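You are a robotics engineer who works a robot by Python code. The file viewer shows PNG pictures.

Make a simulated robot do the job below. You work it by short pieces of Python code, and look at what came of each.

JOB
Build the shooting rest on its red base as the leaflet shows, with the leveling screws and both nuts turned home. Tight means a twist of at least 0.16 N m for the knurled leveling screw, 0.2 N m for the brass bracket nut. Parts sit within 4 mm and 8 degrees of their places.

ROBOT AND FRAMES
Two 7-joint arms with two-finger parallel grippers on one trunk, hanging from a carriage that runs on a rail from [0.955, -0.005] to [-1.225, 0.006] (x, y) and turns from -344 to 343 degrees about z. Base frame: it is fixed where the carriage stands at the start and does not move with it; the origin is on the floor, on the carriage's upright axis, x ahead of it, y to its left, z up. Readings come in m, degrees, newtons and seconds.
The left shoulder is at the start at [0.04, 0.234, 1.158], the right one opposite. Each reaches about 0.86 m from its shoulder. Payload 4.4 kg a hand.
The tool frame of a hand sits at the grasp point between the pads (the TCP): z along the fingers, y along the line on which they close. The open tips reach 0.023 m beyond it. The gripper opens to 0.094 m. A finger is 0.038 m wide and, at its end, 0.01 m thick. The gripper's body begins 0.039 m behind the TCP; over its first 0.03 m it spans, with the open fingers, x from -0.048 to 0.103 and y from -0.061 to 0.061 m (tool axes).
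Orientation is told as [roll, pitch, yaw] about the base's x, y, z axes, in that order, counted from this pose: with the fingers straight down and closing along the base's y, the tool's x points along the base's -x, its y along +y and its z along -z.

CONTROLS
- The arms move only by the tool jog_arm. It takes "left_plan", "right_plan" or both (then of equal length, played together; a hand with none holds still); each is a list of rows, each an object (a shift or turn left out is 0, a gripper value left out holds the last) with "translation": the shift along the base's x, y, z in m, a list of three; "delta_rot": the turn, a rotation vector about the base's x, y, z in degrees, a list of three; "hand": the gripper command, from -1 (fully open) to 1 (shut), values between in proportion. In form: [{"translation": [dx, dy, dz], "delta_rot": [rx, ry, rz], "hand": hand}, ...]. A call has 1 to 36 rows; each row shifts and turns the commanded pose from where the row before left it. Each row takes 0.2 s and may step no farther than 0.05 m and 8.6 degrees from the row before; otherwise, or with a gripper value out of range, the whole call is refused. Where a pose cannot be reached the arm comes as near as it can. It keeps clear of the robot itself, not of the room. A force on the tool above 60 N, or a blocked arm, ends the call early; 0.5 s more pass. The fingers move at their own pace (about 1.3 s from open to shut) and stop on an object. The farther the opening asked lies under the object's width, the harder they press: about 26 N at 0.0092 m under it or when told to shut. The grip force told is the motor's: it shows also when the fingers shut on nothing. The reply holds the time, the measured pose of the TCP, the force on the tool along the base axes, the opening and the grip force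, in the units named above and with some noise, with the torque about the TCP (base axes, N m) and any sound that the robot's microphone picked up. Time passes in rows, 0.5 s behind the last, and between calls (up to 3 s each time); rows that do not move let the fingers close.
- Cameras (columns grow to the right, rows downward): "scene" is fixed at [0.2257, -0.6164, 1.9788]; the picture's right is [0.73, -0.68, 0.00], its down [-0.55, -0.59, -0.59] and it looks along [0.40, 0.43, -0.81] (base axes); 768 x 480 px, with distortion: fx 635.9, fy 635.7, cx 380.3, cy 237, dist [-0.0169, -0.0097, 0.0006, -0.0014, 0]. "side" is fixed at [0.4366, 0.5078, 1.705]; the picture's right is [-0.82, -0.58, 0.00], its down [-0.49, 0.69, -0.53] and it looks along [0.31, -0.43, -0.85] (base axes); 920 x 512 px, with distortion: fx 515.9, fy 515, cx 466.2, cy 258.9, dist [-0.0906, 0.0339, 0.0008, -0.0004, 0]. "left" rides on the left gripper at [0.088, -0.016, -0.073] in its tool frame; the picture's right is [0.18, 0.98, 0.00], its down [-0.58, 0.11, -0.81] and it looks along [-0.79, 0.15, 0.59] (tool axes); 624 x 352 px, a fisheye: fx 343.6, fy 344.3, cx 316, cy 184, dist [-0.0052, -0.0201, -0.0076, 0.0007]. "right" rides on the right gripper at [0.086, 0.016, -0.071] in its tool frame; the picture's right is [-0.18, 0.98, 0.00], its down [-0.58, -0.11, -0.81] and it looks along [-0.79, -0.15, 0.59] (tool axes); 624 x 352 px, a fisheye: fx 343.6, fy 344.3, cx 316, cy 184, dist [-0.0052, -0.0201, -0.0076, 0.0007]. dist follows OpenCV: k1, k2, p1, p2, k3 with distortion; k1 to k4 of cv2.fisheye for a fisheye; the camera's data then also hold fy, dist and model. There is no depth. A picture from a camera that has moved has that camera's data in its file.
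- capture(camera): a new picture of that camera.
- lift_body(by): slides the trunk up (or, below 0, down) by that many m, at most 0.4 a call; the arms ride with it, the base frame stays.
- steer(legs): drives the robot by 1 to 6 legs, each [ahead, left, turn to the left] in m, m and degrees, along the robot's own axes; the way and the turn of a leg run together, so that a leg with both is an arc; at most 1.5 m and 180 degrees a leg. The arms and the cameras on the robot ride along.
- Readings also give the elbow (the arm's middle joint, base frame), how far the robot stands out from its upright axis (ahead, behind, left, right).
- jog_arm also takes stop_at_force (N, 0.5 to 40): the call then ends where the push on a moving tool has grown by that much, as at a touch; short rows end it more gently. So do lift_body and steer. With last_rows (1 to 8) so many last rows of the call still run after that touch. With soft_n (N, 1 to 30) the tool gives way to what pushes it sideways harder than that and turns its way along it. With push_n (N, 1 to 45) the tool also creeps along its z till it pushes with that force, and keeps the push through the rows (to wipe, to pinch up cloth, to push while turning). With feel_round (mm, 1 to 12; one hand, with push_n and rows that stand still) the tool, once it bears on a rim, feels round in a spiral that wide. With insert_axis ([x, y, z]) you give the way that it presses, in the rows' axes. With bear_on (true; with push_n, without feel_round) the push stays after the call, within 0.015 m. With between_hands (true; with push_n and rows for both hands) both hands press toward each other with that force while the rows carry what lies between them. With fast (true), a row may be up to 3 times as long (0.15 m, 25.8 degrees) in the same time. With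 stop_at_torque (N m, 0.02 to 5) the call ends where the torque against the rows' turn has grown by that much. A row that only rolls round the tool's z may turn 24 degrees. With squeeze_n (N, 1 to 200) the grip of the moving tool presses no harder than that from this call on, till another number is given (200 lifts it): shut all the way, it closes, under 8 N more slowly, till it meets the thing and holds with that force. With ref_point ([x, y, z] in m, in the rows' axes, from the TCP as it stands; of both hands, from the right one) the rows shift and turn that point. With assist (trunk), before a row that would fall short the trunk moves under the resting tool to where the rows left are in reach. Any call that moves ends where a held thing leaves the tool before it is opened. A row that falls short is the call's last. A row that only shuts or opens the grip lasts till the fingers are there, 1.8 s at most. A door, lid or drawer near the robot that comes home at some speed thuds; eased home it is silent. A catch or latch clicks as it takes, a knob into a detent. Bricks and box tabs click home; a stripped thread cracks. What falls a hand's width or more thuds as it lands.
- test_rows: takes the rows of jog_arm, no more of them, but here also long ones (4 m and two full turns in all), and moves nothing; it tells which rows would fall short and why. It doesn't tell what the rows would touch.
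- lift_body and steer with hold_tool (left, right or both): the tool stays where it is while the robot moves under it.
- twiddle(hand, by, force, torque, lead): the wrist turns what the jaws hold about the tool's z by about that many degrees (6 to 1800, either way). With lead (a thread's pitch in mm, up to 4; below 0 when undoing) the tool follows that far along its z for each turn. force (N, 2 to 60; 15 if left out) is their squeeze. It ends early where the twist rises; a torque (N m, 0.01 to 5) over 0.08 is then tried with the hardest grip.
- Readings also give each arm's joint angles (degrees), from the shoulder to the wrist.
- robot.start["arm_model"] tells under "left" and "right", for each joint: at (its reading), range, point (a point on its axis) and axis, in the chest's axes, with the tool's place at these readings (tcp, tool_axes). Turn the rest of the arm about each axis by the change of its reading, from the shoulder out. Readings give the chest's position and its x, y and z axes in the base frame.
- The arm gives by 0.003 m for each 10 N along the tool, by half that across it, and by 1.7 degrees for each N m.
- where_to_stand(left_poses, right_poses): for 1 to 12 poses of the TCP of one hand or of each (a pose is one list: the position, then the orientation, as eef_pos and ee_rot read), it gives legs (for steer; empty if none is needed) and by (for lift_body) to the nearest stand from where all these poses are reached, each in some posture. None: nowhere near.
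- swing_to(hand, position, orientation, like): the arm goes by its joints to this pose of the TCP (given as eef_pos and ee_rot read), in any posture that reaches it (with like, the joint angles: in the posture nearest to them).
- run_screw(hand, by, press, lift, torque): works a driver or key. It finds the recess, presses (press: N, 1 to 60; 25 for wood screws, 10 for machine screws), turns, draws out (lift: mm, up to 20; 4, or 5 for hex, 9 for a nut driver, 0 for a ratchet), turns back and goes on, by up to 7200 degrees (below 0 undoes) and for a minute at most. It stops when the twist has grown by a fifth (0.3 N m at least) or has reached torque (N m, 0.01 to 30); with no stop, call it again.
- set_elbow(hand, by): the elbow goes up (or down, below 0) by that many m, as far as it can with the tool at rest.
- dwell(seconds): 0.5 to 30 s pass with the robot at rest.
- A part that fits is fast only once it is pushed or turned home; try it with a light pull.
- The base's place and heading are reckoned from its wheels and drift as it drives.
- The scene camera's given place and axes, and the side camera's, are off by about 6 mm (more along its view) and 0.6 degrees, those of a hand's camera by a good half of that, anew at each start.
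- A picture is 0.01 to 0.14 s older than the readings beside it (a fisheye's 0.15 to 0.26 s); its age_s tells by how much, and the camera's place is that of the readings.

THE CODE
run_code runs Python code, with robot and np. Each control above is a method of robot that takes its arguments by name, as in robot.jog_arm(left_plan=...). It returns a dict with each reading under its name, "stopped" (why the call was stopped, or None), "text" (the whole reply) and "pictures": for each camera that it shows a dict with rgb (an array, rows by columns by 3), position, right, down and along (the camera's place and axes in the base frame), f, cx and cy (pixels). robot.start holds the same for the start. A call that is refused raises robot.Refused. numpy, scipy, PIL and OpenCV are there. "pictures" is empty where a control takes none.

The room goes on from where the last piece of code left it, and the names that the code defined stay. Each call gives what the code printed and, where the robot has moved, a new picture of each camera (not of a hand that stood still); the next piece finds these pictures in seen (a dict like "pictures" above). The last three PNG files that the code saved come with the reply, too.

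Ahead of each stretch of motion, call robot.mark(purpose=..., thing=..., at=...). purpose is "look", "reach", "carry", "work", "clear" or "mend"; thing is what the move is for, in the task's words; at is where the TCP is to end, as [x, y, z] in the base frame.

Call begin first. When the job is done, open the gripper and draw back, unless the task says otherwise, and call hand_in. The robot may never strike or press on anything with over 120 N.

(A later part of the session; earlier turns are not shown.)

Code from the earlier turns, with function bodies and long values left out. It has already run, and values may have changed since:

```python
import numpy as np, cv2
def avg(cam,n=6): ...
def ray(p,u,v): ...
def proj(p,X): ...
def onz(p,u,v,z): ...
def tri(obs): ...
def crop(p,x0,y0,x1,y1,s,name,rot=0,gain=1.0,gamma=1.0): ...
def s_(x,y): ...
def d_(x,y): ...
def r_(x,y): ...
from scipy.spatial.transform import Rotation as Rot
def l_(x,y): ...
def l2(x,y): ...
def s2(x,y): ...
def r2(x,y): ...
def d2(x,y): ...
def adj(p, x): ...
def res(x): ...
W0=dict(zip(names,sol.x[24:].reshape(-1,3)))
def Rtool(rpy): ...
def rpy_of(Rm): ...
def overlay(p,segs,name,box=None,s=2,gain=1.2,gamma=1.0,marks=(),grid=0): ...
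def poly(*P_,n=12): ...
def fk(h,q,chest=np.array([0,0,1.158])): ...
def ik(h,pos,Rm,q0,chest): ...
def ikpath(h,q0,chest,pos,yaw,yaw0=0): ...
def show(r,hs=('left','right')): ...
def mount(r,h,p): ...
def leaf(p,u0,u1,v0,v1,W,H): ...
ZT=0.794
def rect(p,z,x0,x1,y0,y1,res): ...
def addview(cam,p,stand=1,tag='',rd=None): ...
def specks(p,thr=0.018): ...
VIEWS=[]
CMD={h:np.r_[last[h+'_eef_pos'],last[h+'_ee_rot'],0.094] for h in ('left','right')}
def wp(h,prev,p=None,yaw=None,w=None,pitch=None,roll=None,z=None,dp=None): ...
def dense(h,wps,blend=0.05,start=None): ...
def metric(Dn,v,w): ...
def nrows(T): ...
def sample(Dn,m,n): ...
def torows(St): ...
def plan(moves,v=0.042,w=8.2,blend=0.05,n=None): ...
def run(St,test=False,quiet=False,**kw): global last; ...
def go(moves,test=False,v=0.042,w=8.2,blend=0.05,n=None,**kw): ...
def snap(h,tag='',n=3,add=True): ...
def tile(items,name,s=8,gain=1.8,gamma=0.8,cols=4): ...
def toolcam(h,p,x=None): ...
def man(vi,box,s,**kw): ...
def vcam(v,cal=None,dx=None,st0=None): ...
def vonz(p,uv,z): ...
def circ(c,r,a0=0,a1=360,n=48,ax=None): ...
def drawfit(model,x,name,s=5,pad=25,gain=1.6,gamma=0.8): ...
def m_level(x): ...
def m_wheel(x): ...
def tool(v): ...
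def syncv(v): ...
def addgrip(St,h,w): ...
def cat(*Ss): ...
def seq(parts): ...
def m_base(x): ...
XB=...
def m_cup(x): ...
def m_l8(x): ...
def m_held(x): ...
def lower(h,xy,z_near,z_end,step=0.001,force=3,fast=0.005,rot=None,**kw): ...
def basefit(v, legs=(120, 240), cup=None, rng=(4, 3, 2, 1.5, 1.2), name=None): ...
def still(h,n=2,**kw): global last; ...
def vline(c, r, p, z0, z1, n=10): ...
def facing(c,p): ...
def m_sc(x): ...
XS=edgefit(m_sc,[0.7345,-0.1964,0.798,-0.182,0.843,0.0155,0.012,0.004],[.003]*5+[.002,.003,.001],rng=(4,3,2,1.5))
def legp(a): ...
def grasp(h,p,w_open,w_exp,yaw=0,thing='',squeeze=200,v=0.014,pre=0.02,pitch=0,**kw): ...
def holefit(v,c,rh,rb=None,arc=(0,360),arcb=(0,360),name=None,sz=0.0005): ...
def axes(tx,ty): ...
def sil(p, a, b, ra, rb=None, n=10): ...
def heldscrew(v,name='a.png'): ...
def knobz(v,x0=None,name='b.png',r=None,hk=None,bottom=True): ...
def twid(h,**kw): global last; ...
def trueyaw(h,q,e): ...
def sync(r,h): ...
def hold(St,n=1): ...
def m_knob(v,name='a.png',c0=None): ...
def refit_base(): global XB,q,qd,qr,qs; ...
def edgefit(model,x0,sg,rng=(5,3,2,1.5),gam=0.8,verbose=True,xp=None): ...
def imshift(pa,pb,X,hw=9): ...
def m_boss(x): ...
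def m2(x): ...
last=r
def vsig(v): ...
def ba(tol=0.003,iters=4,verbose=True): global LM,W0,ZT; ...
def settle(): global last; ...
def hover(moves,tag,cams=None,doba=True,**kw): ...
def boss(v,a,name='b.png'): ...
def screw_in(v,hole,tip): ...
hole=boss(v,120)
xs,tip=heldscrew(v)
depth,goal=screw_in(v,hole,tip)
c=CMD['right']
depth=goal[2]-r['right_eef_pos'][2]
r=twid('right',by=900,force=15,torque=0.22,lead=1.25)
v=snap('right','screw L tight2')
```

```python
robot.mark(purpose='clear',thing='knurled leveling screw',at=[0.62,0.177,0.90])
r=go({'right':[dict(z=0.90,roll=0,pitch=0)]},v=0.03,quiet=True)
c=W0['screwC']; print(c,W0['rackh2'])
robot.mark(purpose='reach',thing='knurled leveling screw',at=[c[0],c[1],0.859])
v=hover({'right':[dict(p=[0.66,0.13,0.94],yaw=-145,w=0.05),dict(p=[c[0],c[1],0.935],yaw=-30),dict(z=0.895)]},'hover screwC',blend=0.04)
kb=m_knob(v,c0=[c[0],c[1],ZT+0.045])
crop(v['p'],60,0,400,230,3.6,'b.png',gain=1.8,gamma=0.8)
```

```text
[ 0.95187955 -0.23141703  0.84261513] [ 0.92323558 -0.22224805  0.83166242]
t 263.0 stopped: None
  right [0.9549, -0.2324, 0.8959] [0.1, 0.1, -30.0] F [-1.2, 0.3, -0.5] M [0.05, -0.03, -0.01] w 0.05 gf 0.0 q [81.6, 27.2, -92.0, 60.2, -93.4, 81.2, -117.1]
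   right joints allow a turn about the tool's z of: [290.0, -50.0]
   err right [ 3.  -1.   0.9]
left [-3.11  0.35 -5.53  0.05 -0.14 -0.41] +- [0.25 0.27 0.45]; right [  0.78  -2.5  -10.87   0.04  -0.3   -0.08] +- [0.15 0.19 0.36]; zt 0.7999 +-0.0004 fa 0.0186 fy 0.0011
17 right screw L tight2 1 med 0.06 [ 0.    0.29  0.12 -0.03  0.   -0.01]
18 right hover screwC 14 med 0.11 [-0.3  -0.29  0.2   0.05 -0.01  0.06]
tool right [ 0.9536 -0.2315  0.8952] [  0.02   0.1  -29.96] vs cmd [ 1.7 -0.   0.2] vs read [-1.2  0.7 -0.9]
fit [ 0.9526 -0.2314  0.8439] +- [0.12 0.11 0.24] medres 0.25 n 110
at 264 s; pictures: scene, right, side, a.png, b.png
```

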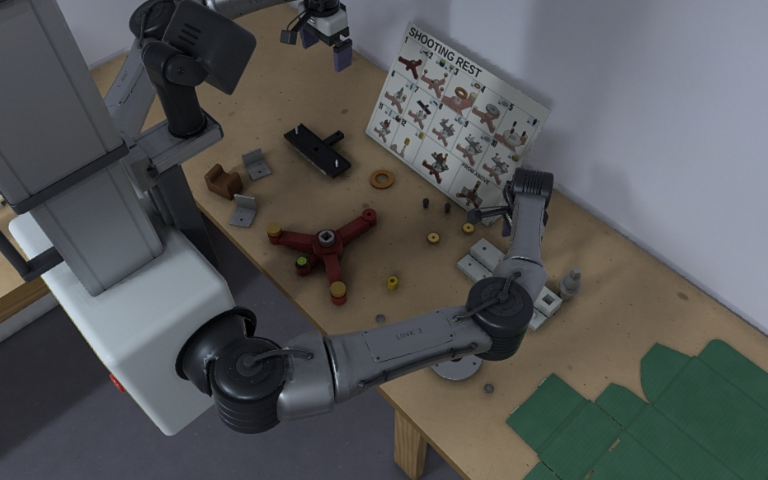

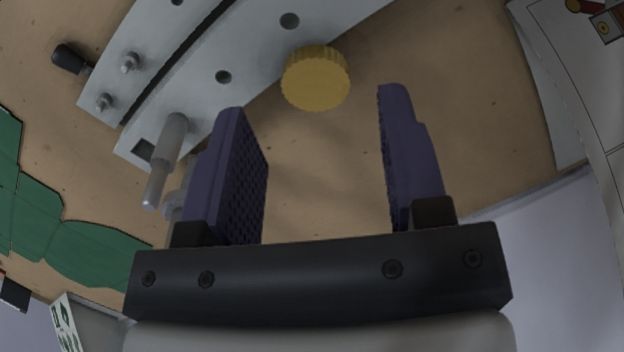

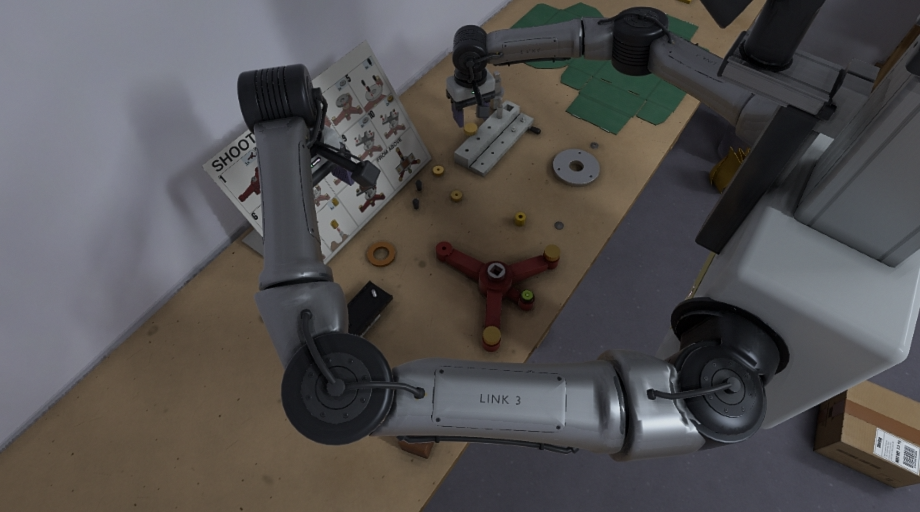

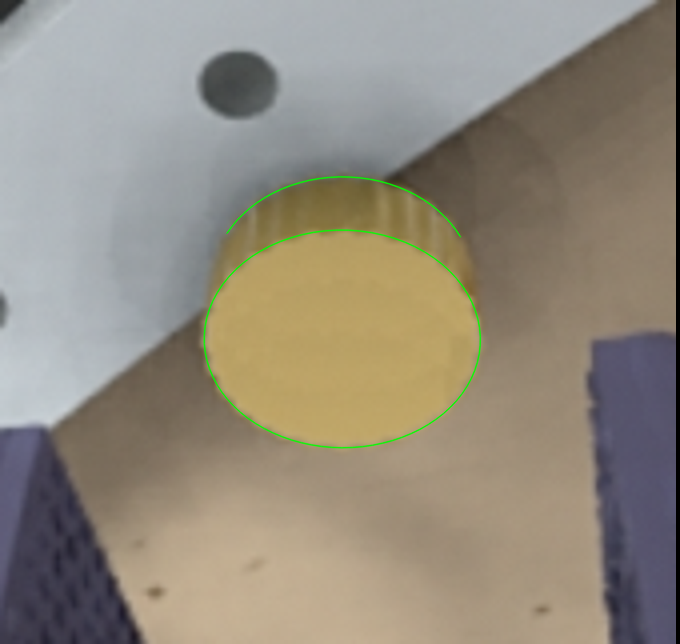

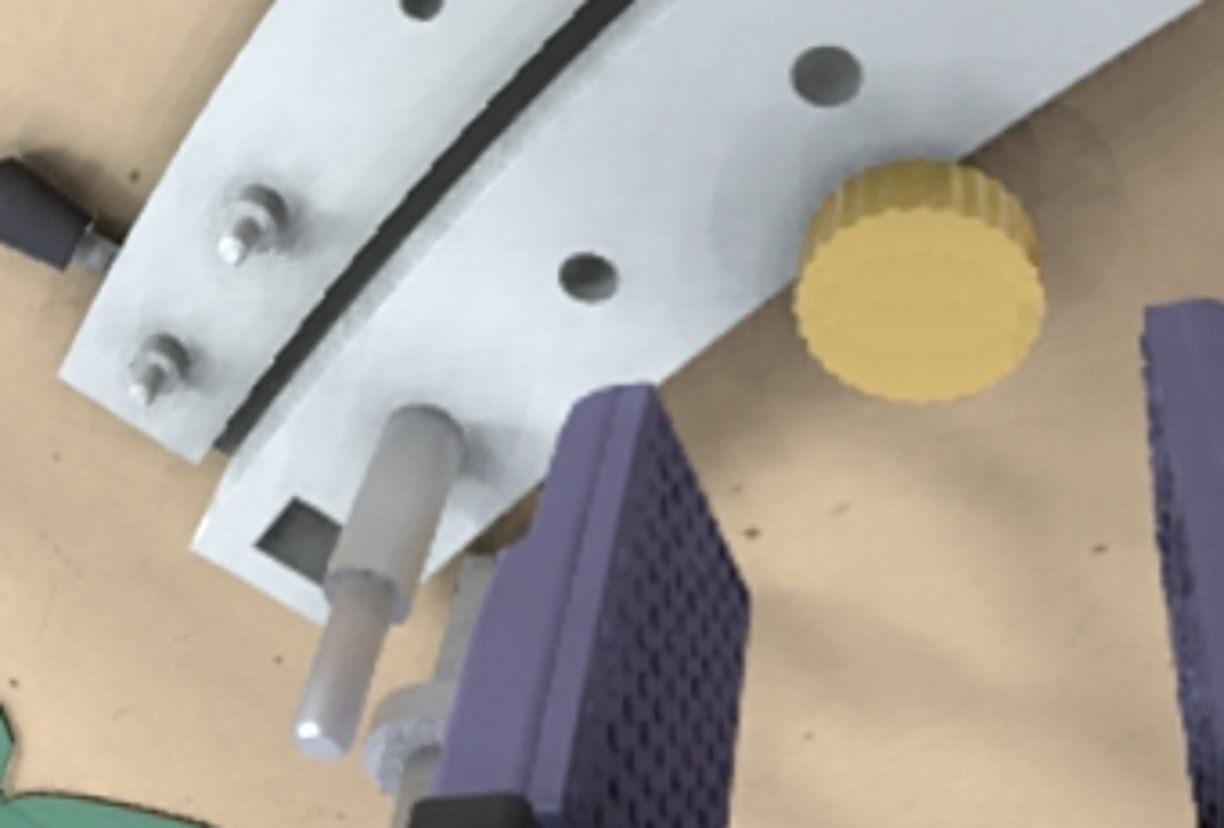

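```python
lp=legp(0); print(lp)
if grasp('right',[kb[0]-0.0003,kb[1]+0.0002,0.8585],0.044,0.031,yaw=-30,thing='knurled leveling screw'):
    robot.mark(purpose='carry',thing='knurled leveling screw',at=[lp[0],lp[1],0.867])
    v=hover({'right':[dict(z=0.945),dict(p=[lp[0],lp[1],0.945]),dict(z=0.902)]},'screw over legF',blend=0.035,v=0.036)
    hole=boss(v,0); xs,tip=heldscrew(v)
```

```text
[0.80678566 0.06946803 0.82965736]
t 265.7 stopped: None
  right [0.9514, -0.232, 0.859] [0.0, 0.0, -29.9] F [-0.1, 0.9, -0.6] M [0.01, 0.03, -0.02] w 0.0302 gf 26.4 q [78.7, 26.3, -92.8, 58.4, -94.8, 78.0, -117.6]
   right joints allow a turn about the tool's z of: [290.0, -50.0]
   err right [-0.9 -0.8  0.5]
grasp ok True
t 269.0 stopped: None
  right [0.8062, 0.0674, 0.9014] [-0.1, -0.1, -29.9] F [0.2, 0.0, -0.7] M [0.04, 0.03, 0.03] w 0.0302 gf 25.8 q [81.5, 4.4, -94.7, 79.7, -97.6, 83.4, -74.3]
   right joints allow a turn about the tool's z of: [250.0, -90.0]
   err right [-0.6 -2.1 -0.6]
left [-3.1   0.35 -5.35  0.07 -0.14 -0.42] +- [0.25 0.27 0.44]; right [  0.75  -2.56 -10.63   0.03  -0.28  -0.1 ] +- [0.14 0.18 0.33]; zt 0.7997 +-0.0004 fa 0.0186 fy 0.0011
18 right hover screwC 14 med 0.11 [-0.32 -0.49  0.01  0.07 -0.03  0.07]
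19 right screw over legF 31 med 0.14 [ 0.14  0.7   0.36 -0.08  0.06 -0.09]
tool right [0.8055 0.0694 0.9018] [ -0.06  -0.25 -29.88] vs cmd [-1.3 -0.1 -0.2] vs read [-0.6  1.9  0.5]
fit [0.8067 0.0705 0.8297 0.0168] +- [0.12 0.11 0.2  0.06] medres 0.25 n 83
fit [-0.0006 -0.0001  0.0145 -0.023   0.0117  0.0037  0.003 ] +- [0.2  0.07 0.22 2.8  3.59 0.11 0.2 ] medres 0.27 n 178
tilt [-1.32  0.67] tip tool [-0.0001  0.001   0.0595] world [0.8062 0.07   0.8423]
at 269 s; pictures: scene, right, side, b.png, a.png
```

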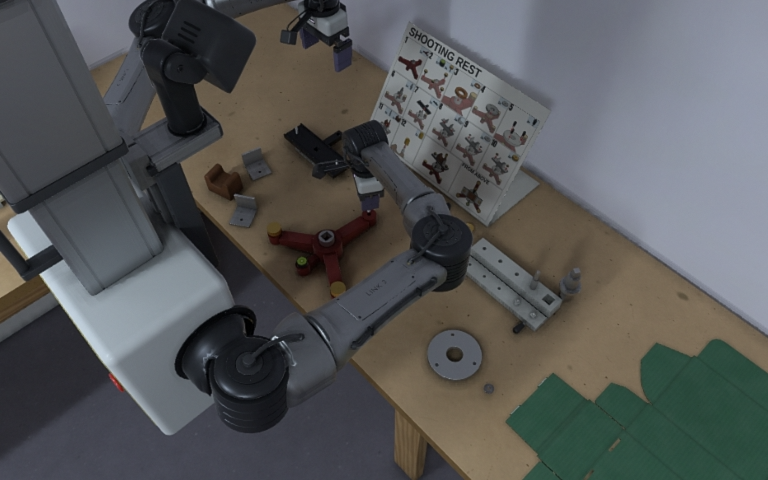

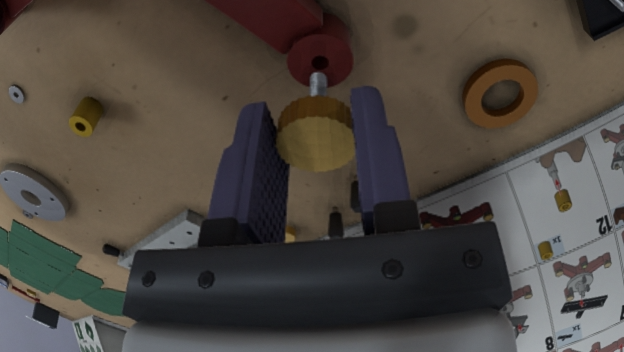

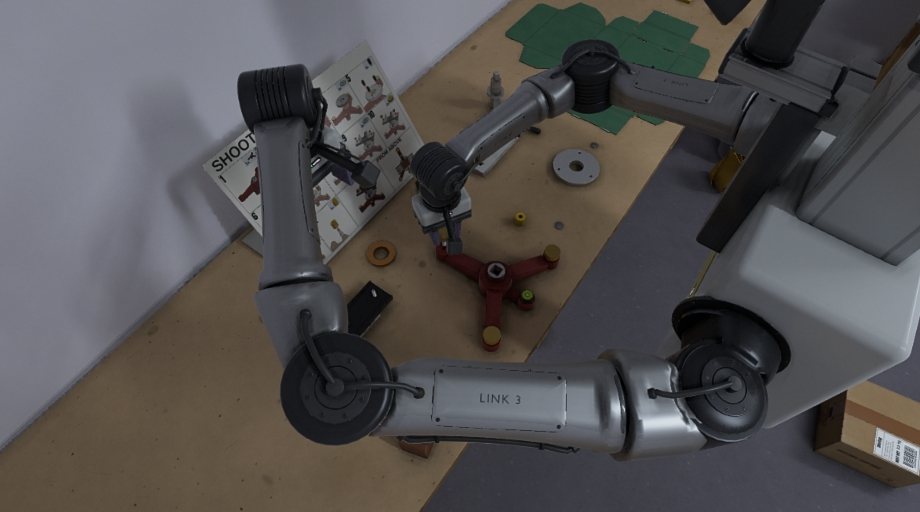

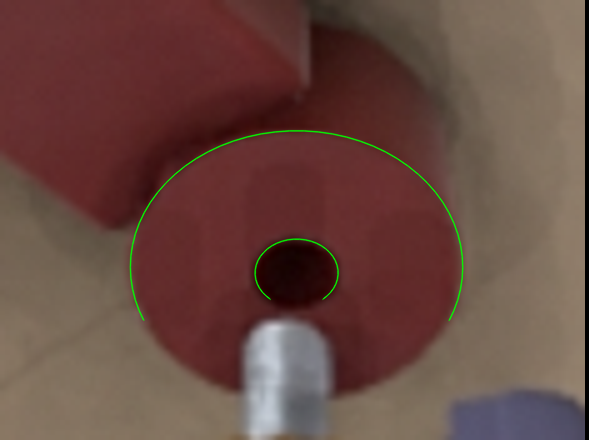

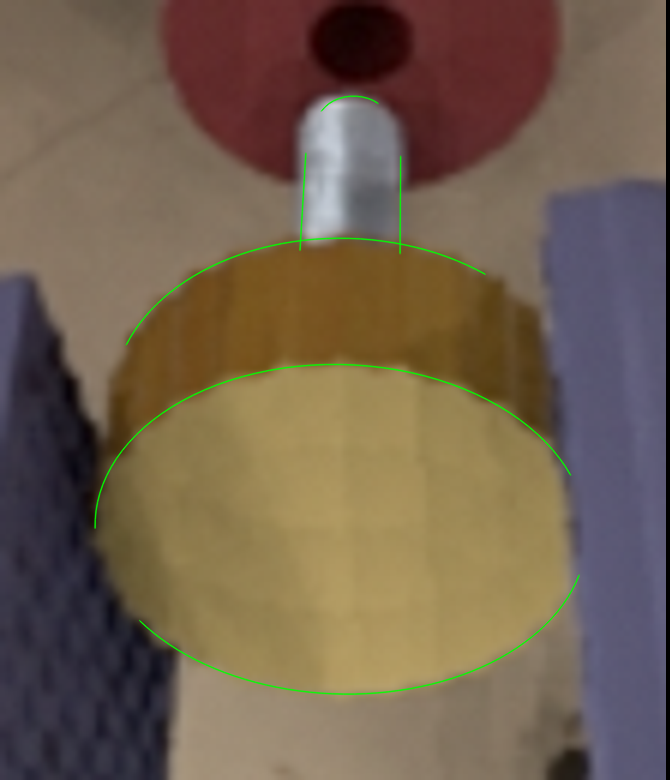

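```python
aim=np.r_[0.5*(tip[:2]+xs[:2]),tip[2]]
robot.mark(purpose='carry',thing='knurled leveling screw',at=[hole[0],hole[1],0.867])
depth,goal=screw_in(v,hole,aim)
if depth>0.0195:
    robot.mark(purpose='work',thing='knurled leveling screw',at=[hole[0],hole[1],0.862])
    tot=0
    for k in range(2):
        r=twid('right',by=1800-tot,force=15,torque=0.22,lead=1.25); tot+=int(r['fingers rolled'])
        if r['stopped']: break
    print(tot,r['right_elbow'])
    v=snap('right','screw F tight'); knobz(v)
```

```text
goal [0.8062 0.0703 0.8891]
t 273.7 stopped: stopped in row 19 (right hand): the force on the tool changed by as much as was asked; the commanded pose now lies on the row's line, as far along as the tool got
  right [0.807, 0.0699, 0.872] [-0.1, 0.3, -29.9] F [0.2, -2.7, 0.3] M [-0.13, -0.03, 0.04] w 0.0302 gf 25.8 q [79.0, 3.6, -96.0, 77.2, -99.1, 81.2, -75.5]
   right joints allow a turn about the tool's z of: [270.0, -90.0] | stopped in row 19 (right hand): the force on the tool changed by as much as was asked; the commanded pose now lies on the row's line, as far along as the tool got
   err right [ 0.8 -0.4 10.9]
   synced right
depth 0.01714437971256888
at 274 s; pictures: scene, right, side
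```

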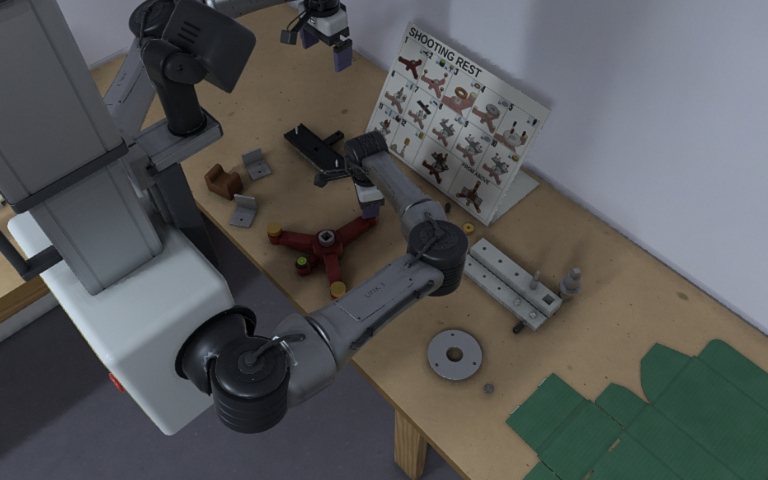

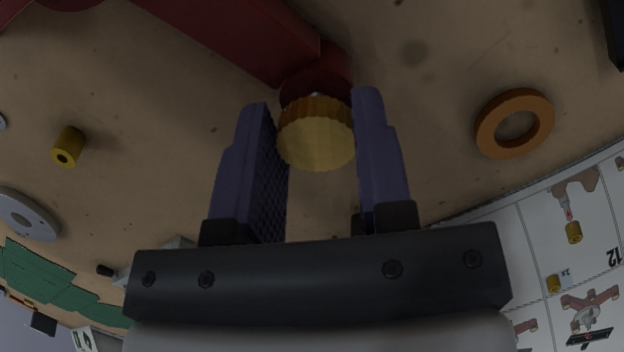

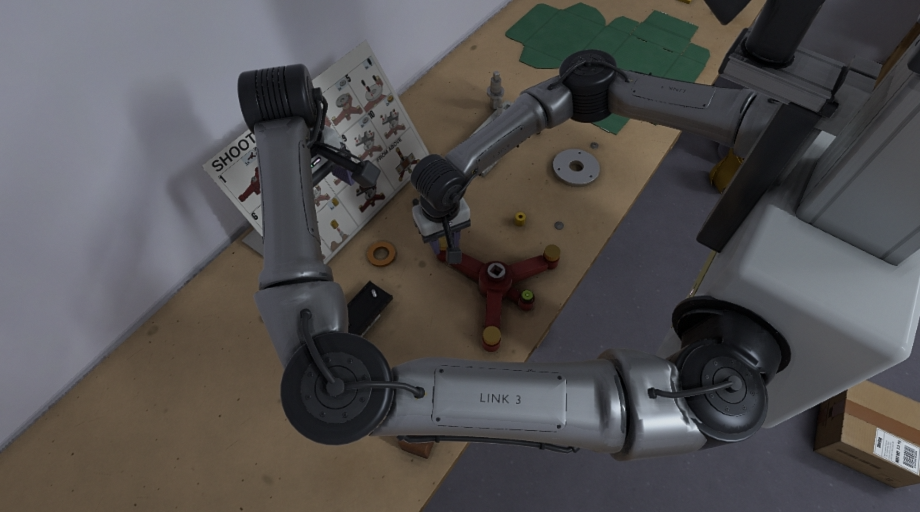

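```python
c=CMD['right']
r=lower('right',c[:2]+[0.0,-0.0004],c[2]-0.002,goal[2]-0.027,step=0.0012,force=5.5,fast=0.001)
depth=goal[2]-r['right_eef_pos'][2]; print(depth)
if depth>0.0195:
    robot.mark(purpose='work',thing='knurled leveling screw',at=[hole[0],hole[1],0.862])
    tot=0
    for k in range(2):
        r=twid('right',by=1800-tot,force=15,torque=0.22,lead=1.25); tot+=int(r['fingers rolled'])
        if r['stopped']: break
    print(tot,r['right_elbow'])
    v=snap('right','screw F tight'); knobz(v)
```

```text
t 275.5 stopped: stopped in row 7 (right hand): the force on the tool changed by as much as was asked; the commanded pose now lies on the row's line, as far along as the tool got
  right [0.8086, 0.0684, 0.8674] [0.1, 0.3, -29.9] F [0.6, 0.2, -3.5] M [-0.04, -0.01, -0.02] w 0.0302 gf 26.2 q [78.6, 3.7, -96.2, 77.1, -99.4, 80.7, -75.7]
   right joints allow a turn about the tool's z of: [270.0, -90.0] | stopped in row 7 (right hand): the force on the tool changed by as much as was asked; the commanded pose now lies on the row's line, as far along as the tool got
   err right [ 1.6 -1.1  5.3]
   synced right
0.02174437971256893
t 340.2 stopped: None
  right [0.8073, 0.0686, 0.8639] [-0.1, -0.2, 79.4] F [0.4, 0.4, 1.2] M [0.0, 0.01, 0.01] w 0.0472 gf 0.0 q [67.9, 3.5, -81.3, 77.1, -113.2, 91.5, 171.8]
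   fingers rolled: 1150.0 | strokes: 7
t 373.7 stopped: the twist at the wrist rose to the torque asked for
  right [0.8072, 0.0685, 0.8631] [-0.2, 0.0, -147.1] F [-0.1, 0.0, 0.9] M [0.0, -0.02, 0.0] w 0.0476 gf 0.1 q [75.7, 3.8, -92.9, 76.9, -102.9, 83.1, 40.9]
   fingers rolled: 265.0 | strokes: 4 | stopped: the twist at the wrist rose to the torque asked for
1415 [0.6925, -0.234, 1.0697]
fit [0.0007 0.     0.014 ] +- [0.17 0.07 0.18] medres 0.38 n 140
knob top tool [0.0007 0.     0.014 ] world [0.8076 0.0705 0.8458]
at 374 s; pictures: scene, right, side, b.png
```

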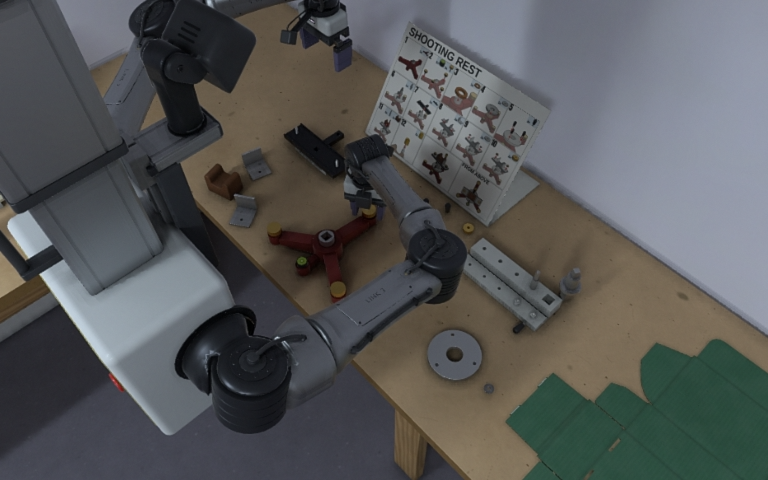

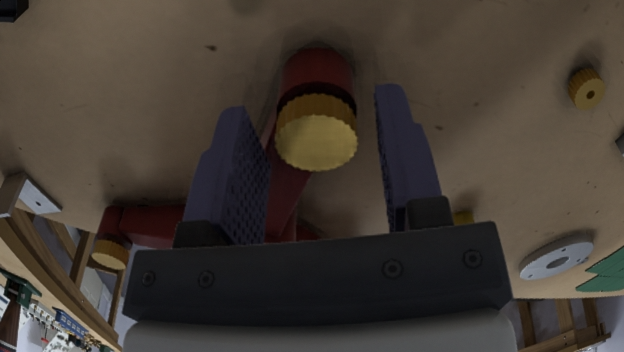

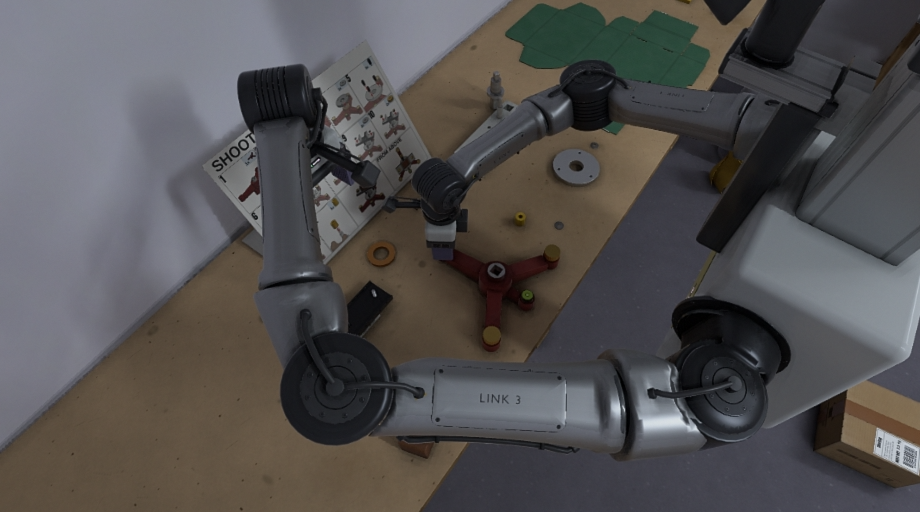

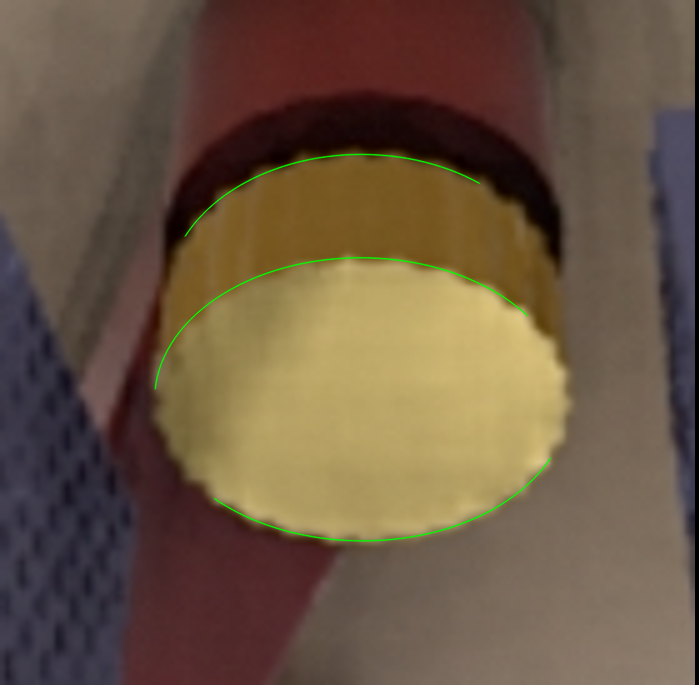

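```python
ba(0.003,iters=2,verbose=False); ba(0.002,iters=3,verbose=2); refit_base()
q19=vcam(VIEWS[19]); q11=vcam(VIEWS[11]); q3=vcam(VIEWS[3]); q2=vcam(VIEWS[2]); q4=vcam(VIEWS[4]); q5=vcam(VIEWS[5]); q12=vcam(VIEWS[12])
def m_ring(x):
    f_=facing(x,q19)
    return [(q19,circ(x[:3],x[3],f_+100,f_+260)),(q19,circ(x[:3],x[4],f_-70,f_+70)),(q19,circ([x[0],x[1],ZT],x[3],f_-70,f_+70)),(q19,circ([x[0],x[1],ZT],x[4],f_+130,f_+230)),(q19,circ(x[:3],x[3],f_-60,f_+60))]
XR=edgefit(m_ring,[*W0['ring'][:2],0.806,0.026,0.0165],[.003,.003,.003,.002,.002],rng=(4,3,2,1.5)); drawfit(m_ring,XR,'a.png',s=6)
def sq(c,a,th,n=8,frac=0.8):
    Rz=Rot.from_rotvec([0,0,th]).as_matrix(); o=[]
    for k in range(4):
        Rk=Rot.from_rotvec([0,0,k*np.pi/2]).as_matrix()
        o.append(np.linspace([a,-a*frac,0],[a,a*frac,0],n)@(Rz@Rk).T+np.array(c))
    return o
def m_sl(x):
    o=[]
    for qq in (q11,q3,q2,q4,q5):
        o+=[(qq,circ(x[:3],x[3]))]+[(qq,s) for s in sq(x[:3],x[4],XB[2])]
    for qq in (q11,q3,q12):
        f_=facing(x,qq); o+=[(qq,circ([x[0],x[1],x[5]],x[3],f_-70,f_+70)),(qq,circ([x[0],x[1],x[5]],x[6],f_-80,f_+80))]
    return o
XSL=edgefit(m_sl,[XB[0],XB[1],0.862,0.016,0.009,0.84,0.032],[.002,.002,.003,.002,.002,.005,.003],rng=(4,3,2,1.5)); drawfit(lambda x:[m for m in m_sl(x) if any(m[0] is k for k in (q11,q3,q12))],XSL,'b.png',s=3.5,pad=12)
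q=vcam(VIEWS[8]); XW=edgefit(m_wheel,[0.7003,-0.2982,0.811,0.0543,0.017,0.0433,0.848,0.0032],[.003,.003,.002,.003,.002,.002,.05,.001],rng=(6,4,2,1.5))
qq14=vcam(VIEWS[14]); qq10=vcam(VIEWS[10])
def m_wheel2(x):
    c=np.array(x[:3]); o=[]
    for qq in (qq14,qq10,q11,q):
        f_=facing(c,qq)
        o+=[(qq,circ(c,x[3],n=90)),(qq,circ(c,x[4])),(qq,circ([c[0],c[1],ZT],x[8],f_-60,f_+60))]+[(qq,circ(c+[x[5]*np.cos(x[6]+k*2*np.pi/3),x[5]*np.sin(x[6]+k*2*np.pi/3),0],x[7],n=16)) for k in range(3)]
    return o
XW=edgefit(m_wheel2,np.r_[XW,0.0548],[.003,.003,.002,.003,.002,.002,.05,.001,.002],rng=(4,3,2,1.5)); drawfit(lambda x:m_wheel2(x)[:12],XW,'c.png',s=3,pad=10)
```

```text
left [-3.12  0.33 -5.23  0.06 -0.13 -0.42] +- [0.25 0.27 0.43]; right [  0.78  -2.55 -10.48   0.05  -0.29  -0.1 ] +- [0.14 0.17 0.31]; zt 0.7991 +-0.0004 fa 0.0186 fy 0.0010
19 right screw over legF 31 med 0.12 [ 0.32  0.52  0.42 -0.07  0.07 -0.09]
20 right screw F tight 14 med 0.17 [ 0.11  1.36 -0.18 -0.05 -0.05  0.02]
fit [ 0.6823  0.0702 -0.0003  0.1249  0.8291  0.0167  0.0042  0.0722  0.8295  0.0124] +- [0.19 0.05 0.52 0.14 0.18 0.08 0.06 0.25 0.25 0.04] medres 0.16 n 282
fit [0.9236 0.1449 0.7992 0.0302 0.0177] +- [0.12 0.07 0.14 0.07 0.1 ] medres 0.12 n 240
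fit [0.6827 0.0703 0.8603 0.0165 0.0093 0.8438 0.0323] +- [0.07 0.07 0.07 0.06 0.07 0.12 0.09] medres 0.46 n 616
fit [ 0.7005 -0.298   0.811   0.0539  0.017   0.043   0.8481  0.0033] +- [1.35 0.9  1.55 0.6  0.19 0.48 2.03 0.07] medres 0.13 n 176
fit [ 0.7006 -0.2979  0.8108  0.0539  0.017   0.043   0.8477  0.0032  0.0534] +- [0.03 0.03 0.03 0.02 0.03 0.06 1.38 0.04 0.06] medres 0.13 n 830
at 374 s; pictures: a.png, b.png, c.png
```

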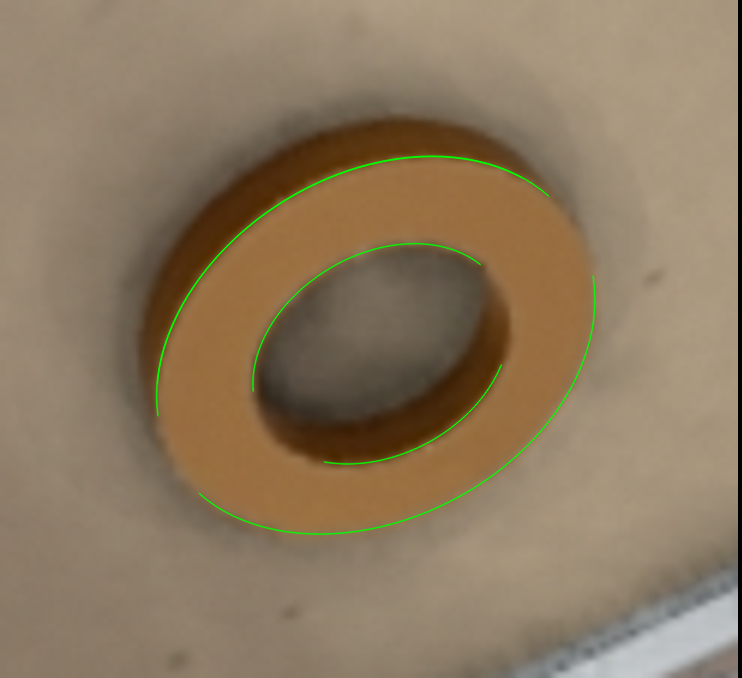

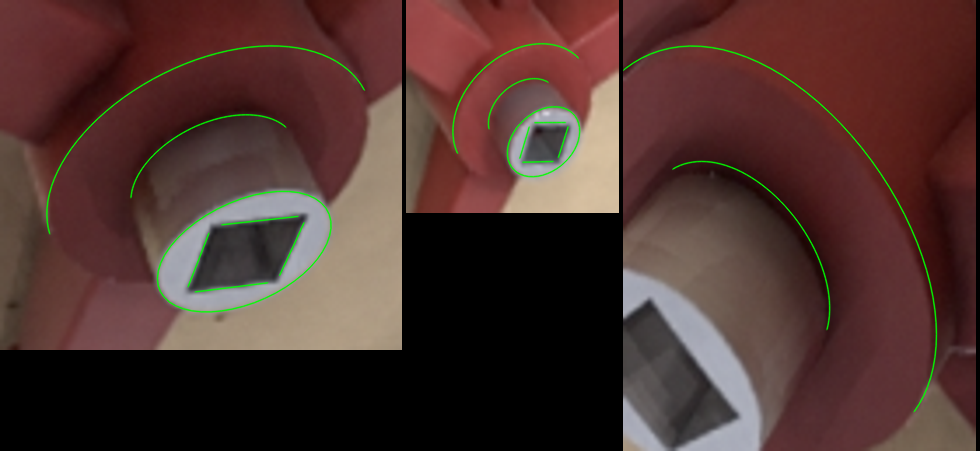

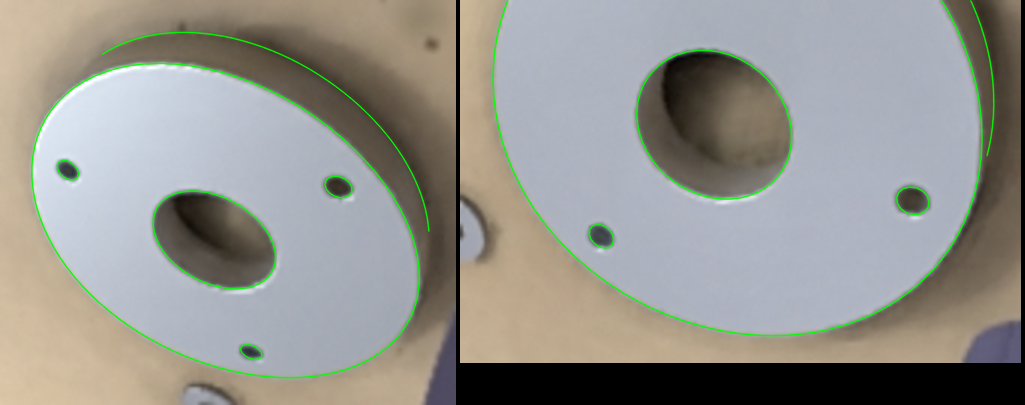

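```python
WC=XW[:2].copy(); uR=np.array([np.cos(np.radians(-45)),np.sin(np.radians(-45))])
robot.mark(purpose='clear',thing='knurled leveling screw',at=[0.807,0.07,0.90])
r=go({'right':[dict(z=0.90,roll=0,pitch=0)]},v=0.03,quiet=True)
sync(last,'left')
pr=WC+0.072*uR
mv={'right':[dict(p=[0.79,0.0,0.935],yaw=-158,w=0.06),dict(p=[pr[0],pr[1]+0.02,0.93],yaw=-225),dict(p=[pr[0],pr[1],0.875])],
    'left':[dict(p=[0.905,0.20,1.06],w=0.08,roll=0,pitch=0,yaw=0),dict(p=[0.917,0.143,0.94]),dict(z=0.872)]}
go(mv,test=True)
robot.mark(purpose='reach',thing='bronze ring',at=[0.917,0.143,0.824])
vR,vL=hover(mv,'ring/wheel hover'); print(last['left_elbow'],last['right_elbow'])
q=vcam(vL)
def ringfit(v,c0,name='a.png',tool_=False,R=None):
    q=vcam(v); f_=facing(c0,q)
    def m(x): return [(q,circ(x[:3],x[3],n=80)),(q,circ(x[:3],x[4],n=60)),(q,circ([x[0],x[1],ZT],x[3],f_-60,f_+60)),(q,circ([x[0],x[1],ZT],x[4],f_+130,f_+230))]
    x=edgefit(m,c0,[.003,.003,.003,.002,.002],rng=(4,3,2,1.5)); drawfit(m,x,name,s=5); return x
XR=ringfit(vL,[*W0['ring'][:2],0.8055,0.029,0.017])
```

```text
13 rows every row is in reach
t 377.8 stopped: None
  right [0.7518, -0.3495, 0.8747] [-0.1, -0.3, 135.4] F [0.1, -0.8, 0.0] M [0.03, 0.05, 0.0] w 0.0605 gf 0.1 q [70.5, 63.5, -85.6, 109.2, -102.4, 80.5, 90.5]
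  left [0.9188, 0.1442, 0.8721] [0.0, 0.1, 0.1] F [0.0, 0.6, -0.1] M [0.02, 0.0, 0.01] w 0.0801 gf 0.0 q [78.5, 24.3, -90.9, 69.8, -97.8, 81.2, -133.4]
   left joints allow a turn about the tool's z of: [30.0, -310.0] | right joints allow a turn about the tool's z of: [80.0, -260.0]
   err right [ 0.3 -0.7 -0.3]
   err left [1.8 1.2 0.1]
left [-2.99  0.28 -4.85  0.08 -0.16 -0.42] +- [0.22 0.25 0.37]; right [  0.83  -2.57 -10.4    0.03  -0.32  -0.06] +- [0.13 0.17 0.28]; zt 0.7992 +-0.0003 fa 0.0185 fy 0.0010
21 right ring/wheel hover 10 med 0.06 [-0.18  0.29 -0.34 -0.06 -0.03  0.03]
22 left ring/wheel hover 12 med 0.14 [ 0.83 -0.28  0.5   0.02  0.06 -0.01]
tool right [ 0.7507 -0.3479  0.8735] [  -0.12   -0.25 -224.56] vs cmd [-0.8  0.9 -1.5] vs read [-1.   1.5 -1.5]
tool left [0.9176 0.1444 0.8714] [0.01 0.07 0.16] vs cmd [ 0.6  1.4 -0.6] vs read [-1.   0.4 -0.8]
[0.6762, 0.3565, 1.0878] [0.5102, -0.5567, 1.0969]
fit [0.9155 0.1437 0.8065 0.029  0.0169] +- [0.06 0.03 0.12 0.04 0.03] medres 0.13 n 218
at 378 s; pictures: scene, right, left, side, a.png
```

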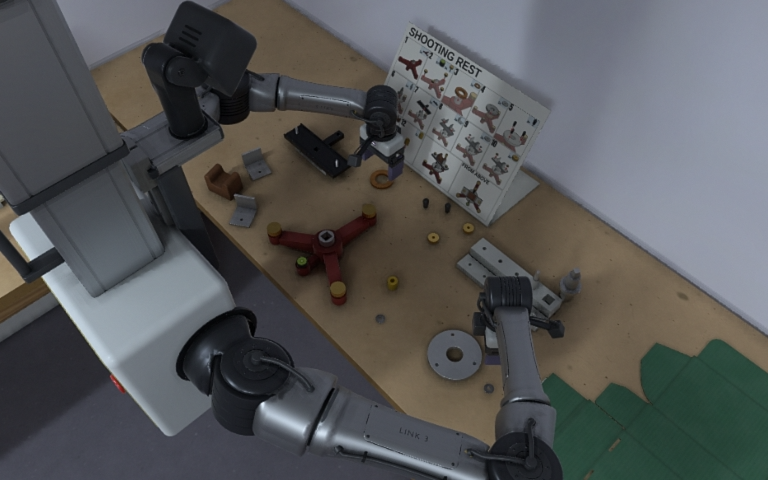

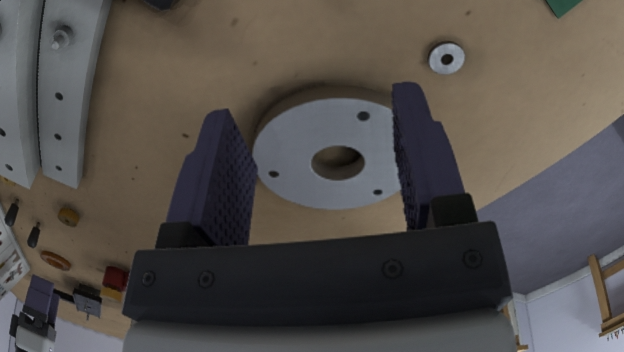

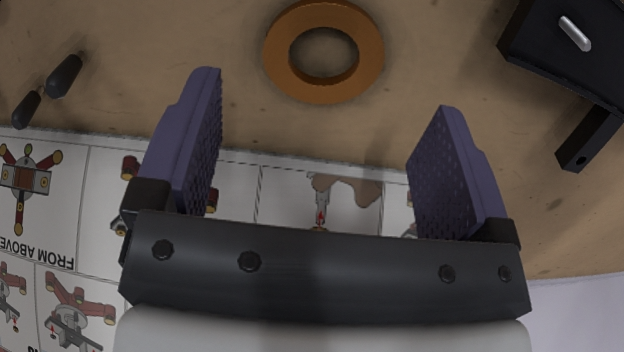

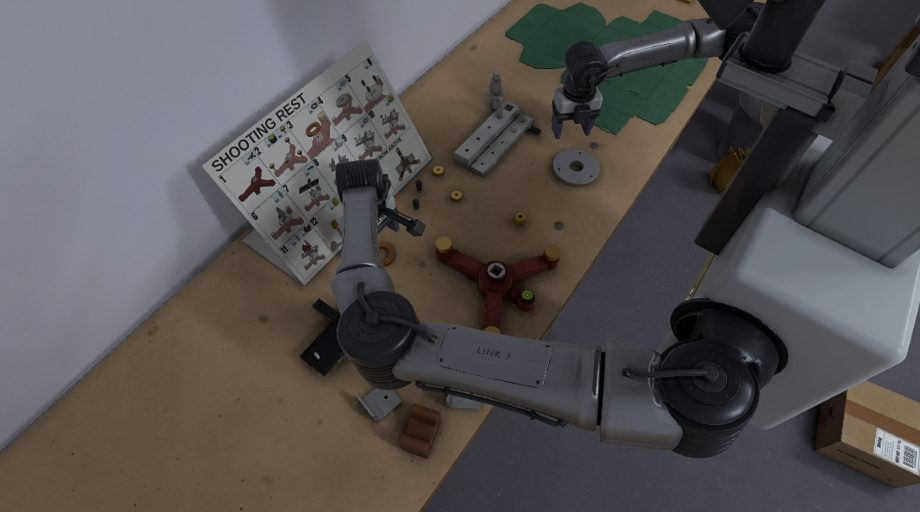

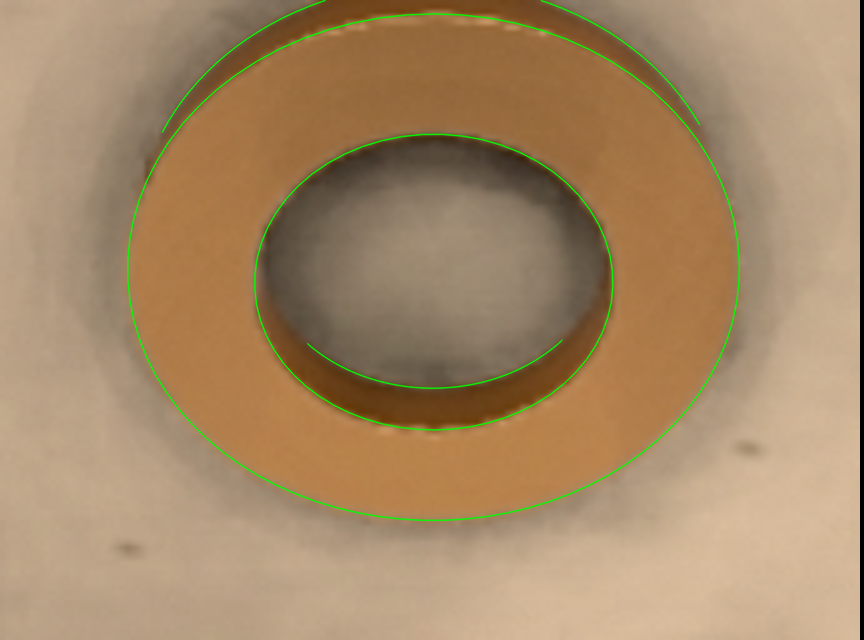

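```python
if grasp('left',[XR[0],XR[1],0.824],0.072,0.057,yaw=0,thing='bronze ring',v=0.016):
    robot.mark(purpose='carry',thing='bronze ring',at=[XSL[0],XSL[1],0.868])
    v=hover({'left':[dict(z=0.92),dict(p=[XSL[0],XSL[1],0.935]),dict(z=0.908)]},'ring over sleeve',blend=0.04,v=0.036)
    crop(v['p'],200,0,460,220,4.5,'a.png',gain=1.4,gamma=0.8)
```

```text
t 380.6 stopped: None
  left [0.9151, 0.1437, 0.8257] [-0.2, 0.2, -0.4] F [-0.4, -0.1, 0.9] M [0.01, -0.01, -0.02] w 0.0569 gf 25.9 q [74.8, 22.9, -92.1, 66.7, -99.7, 77.3, -134.9]
   left joints allow a turn about the tool's z of: [30.0, -310.0]
   err left [-0.4 -0.   1.7]
grasp ok True
t 383.4 stopped: None
  left [0.6819, 0.0675, 0.9078] [-0.2, 0.2, -0.4] F [0.5, 0.1, -1.0] M [0.01, -0.01, 0.0] w 0.0569 gf 25.9 q [80.0, 30.5, -94.0, 121.1, -101.9, 86.7, -88.8]
   left joints allow a turn about the tool's z of: [80.0, -270.0]
   err left [-0.8 -2.8 -0.2]
left [-3.    0.22 -4.36  0.09 -0.15 -0.44] +- [0.19 0.22 0.33]; right [  0.83  -2.58 -10.33   0.02  -0.32  -0.06] +- [0.13 0.16 0.27]; zt 0.7992 +-0.0003 fa 0.0185 fy 0.0009
22 left ring/wheel hover 12 med 0.12 [ 0.76 -0.25  0.13  0.01  0.08  0.01]
23 left ring over sleeve 30 med 0.17 [ 0.02 -0.26  1.25  0.03  0.01 -0.06]
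tool left [0.6816 0.0685 0.9084] [-0.02  0.1  -0.3 ] vs cmd [-1.1 -1.8  0.4] vs read [-0.2  1.   0.4]
at 384 s; pictures: scene, left, side, a.png
```

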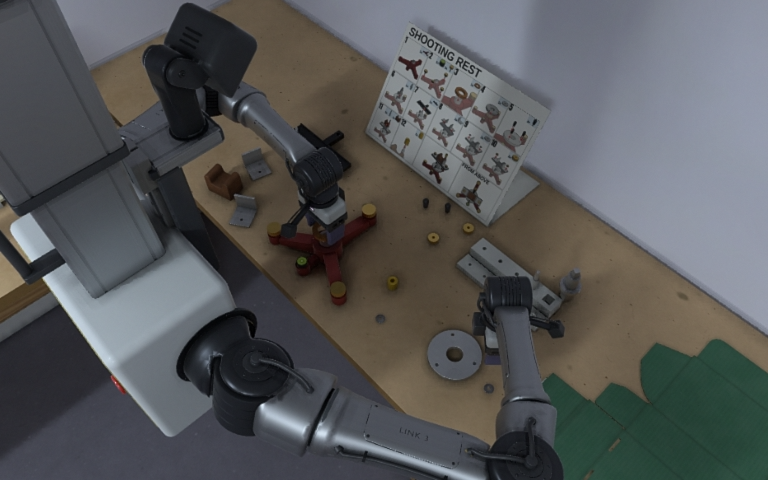

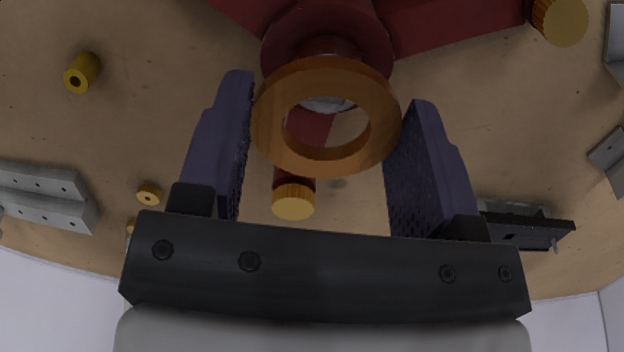

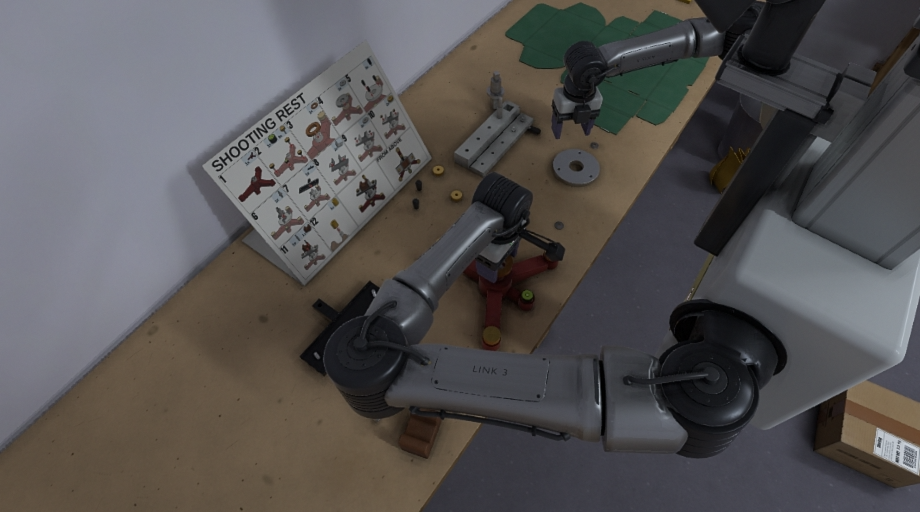

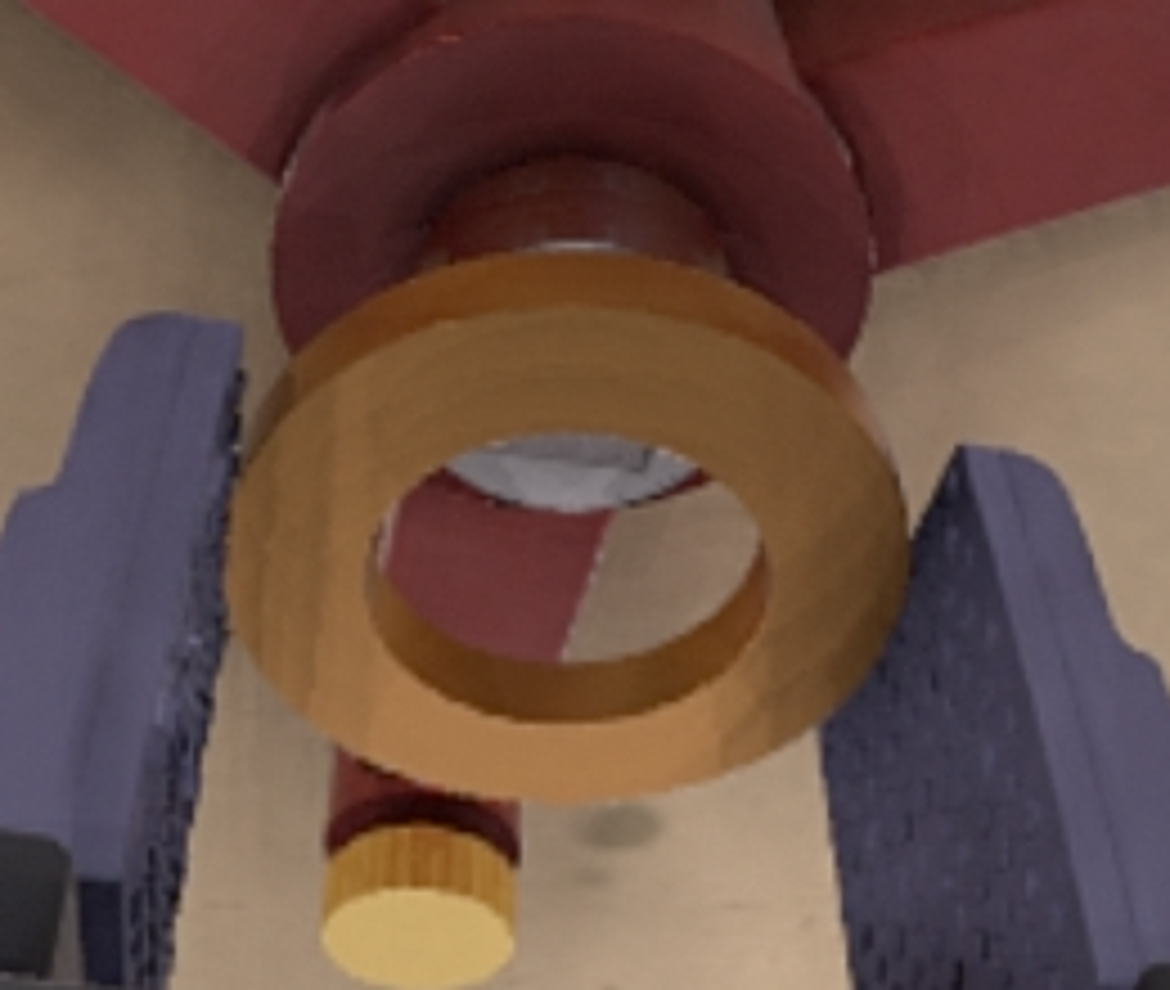

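```python
qt=toolcam('left',v['p']); q=vcam(v); t,Rt=tool(v); hr=XR[2]-ZT
def m_hr(x):
    Ax=axes(x[3],x[4]); c=x[:3]; u=Ax[:,2]
    return [(qt,circ(c,XR[3],-65,65,n=50,ax=Ax)),(qt,circ(c,XR[3],110,250,n=50,ax=Ax)),(qt,circ(c,XR[4],n=70,ax=Ax)),(qt,circ(c+u*hr,XR[3],-55,55,n=40,ax=Ax)),(qt,circ(c+u*hr,XR[4],125,235,n=30,ax=Ax))]
xr=edgefit(m_hr,[0,0,0.0185,0,0],[.003,.001,.003,.02,.04],rng=(6,4,2,1.5)); drawfit(m_hr,xr,'a.png',s=4,pad=10)
def m_hub(x): return [(q,circ([x[0],x[1],x[3]],x[4],85,275,n=70)),(q,circ([x[0],x[1],x[3]],x[5],130,230,n=30)),(q,circ([x[0],x[1],x[2]],x[5],-50,45,n=30)),(q,circ([x[0],x[1],x[2]],x[5],165,195,n=10))]
xh=edgefit(m_hub,[XSL[0],XSL[1],0.8608,0.843,0.0323,0.0165],[.001,.002,.001,.001,.0004,.0003],rng=(5,3,2,1.5)); drawfit(m_hub,xh,'b.png',s=4,pad=10)
rb=xr[:3]+axes(xr[3],xr[4])[:,2]*hr; print('ring bottom tool',rb,'world',t+Rt@rb,np.degrees(xr[3:]))
```

```text
fit [-0.0003  0.0003  0.0174  0.0069  0.0024] +- [0.11 0.04 0.13 2.24 2.56] medres 0.37 n 240
fit [0.6829 0.0701 0.8605 0.8435 0.0322 0.0166] +- [0.4  0.11 0.54 0.62 0.15 0.09] medres 0.39 n 129
ring bottom tool [-0.00027884  0.00027637  0.02468102] world [0.68183326 0.06875671 0.88371347] [0.39739529 0.13578932]
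at 384 s; pictures: a.png, b.png
```

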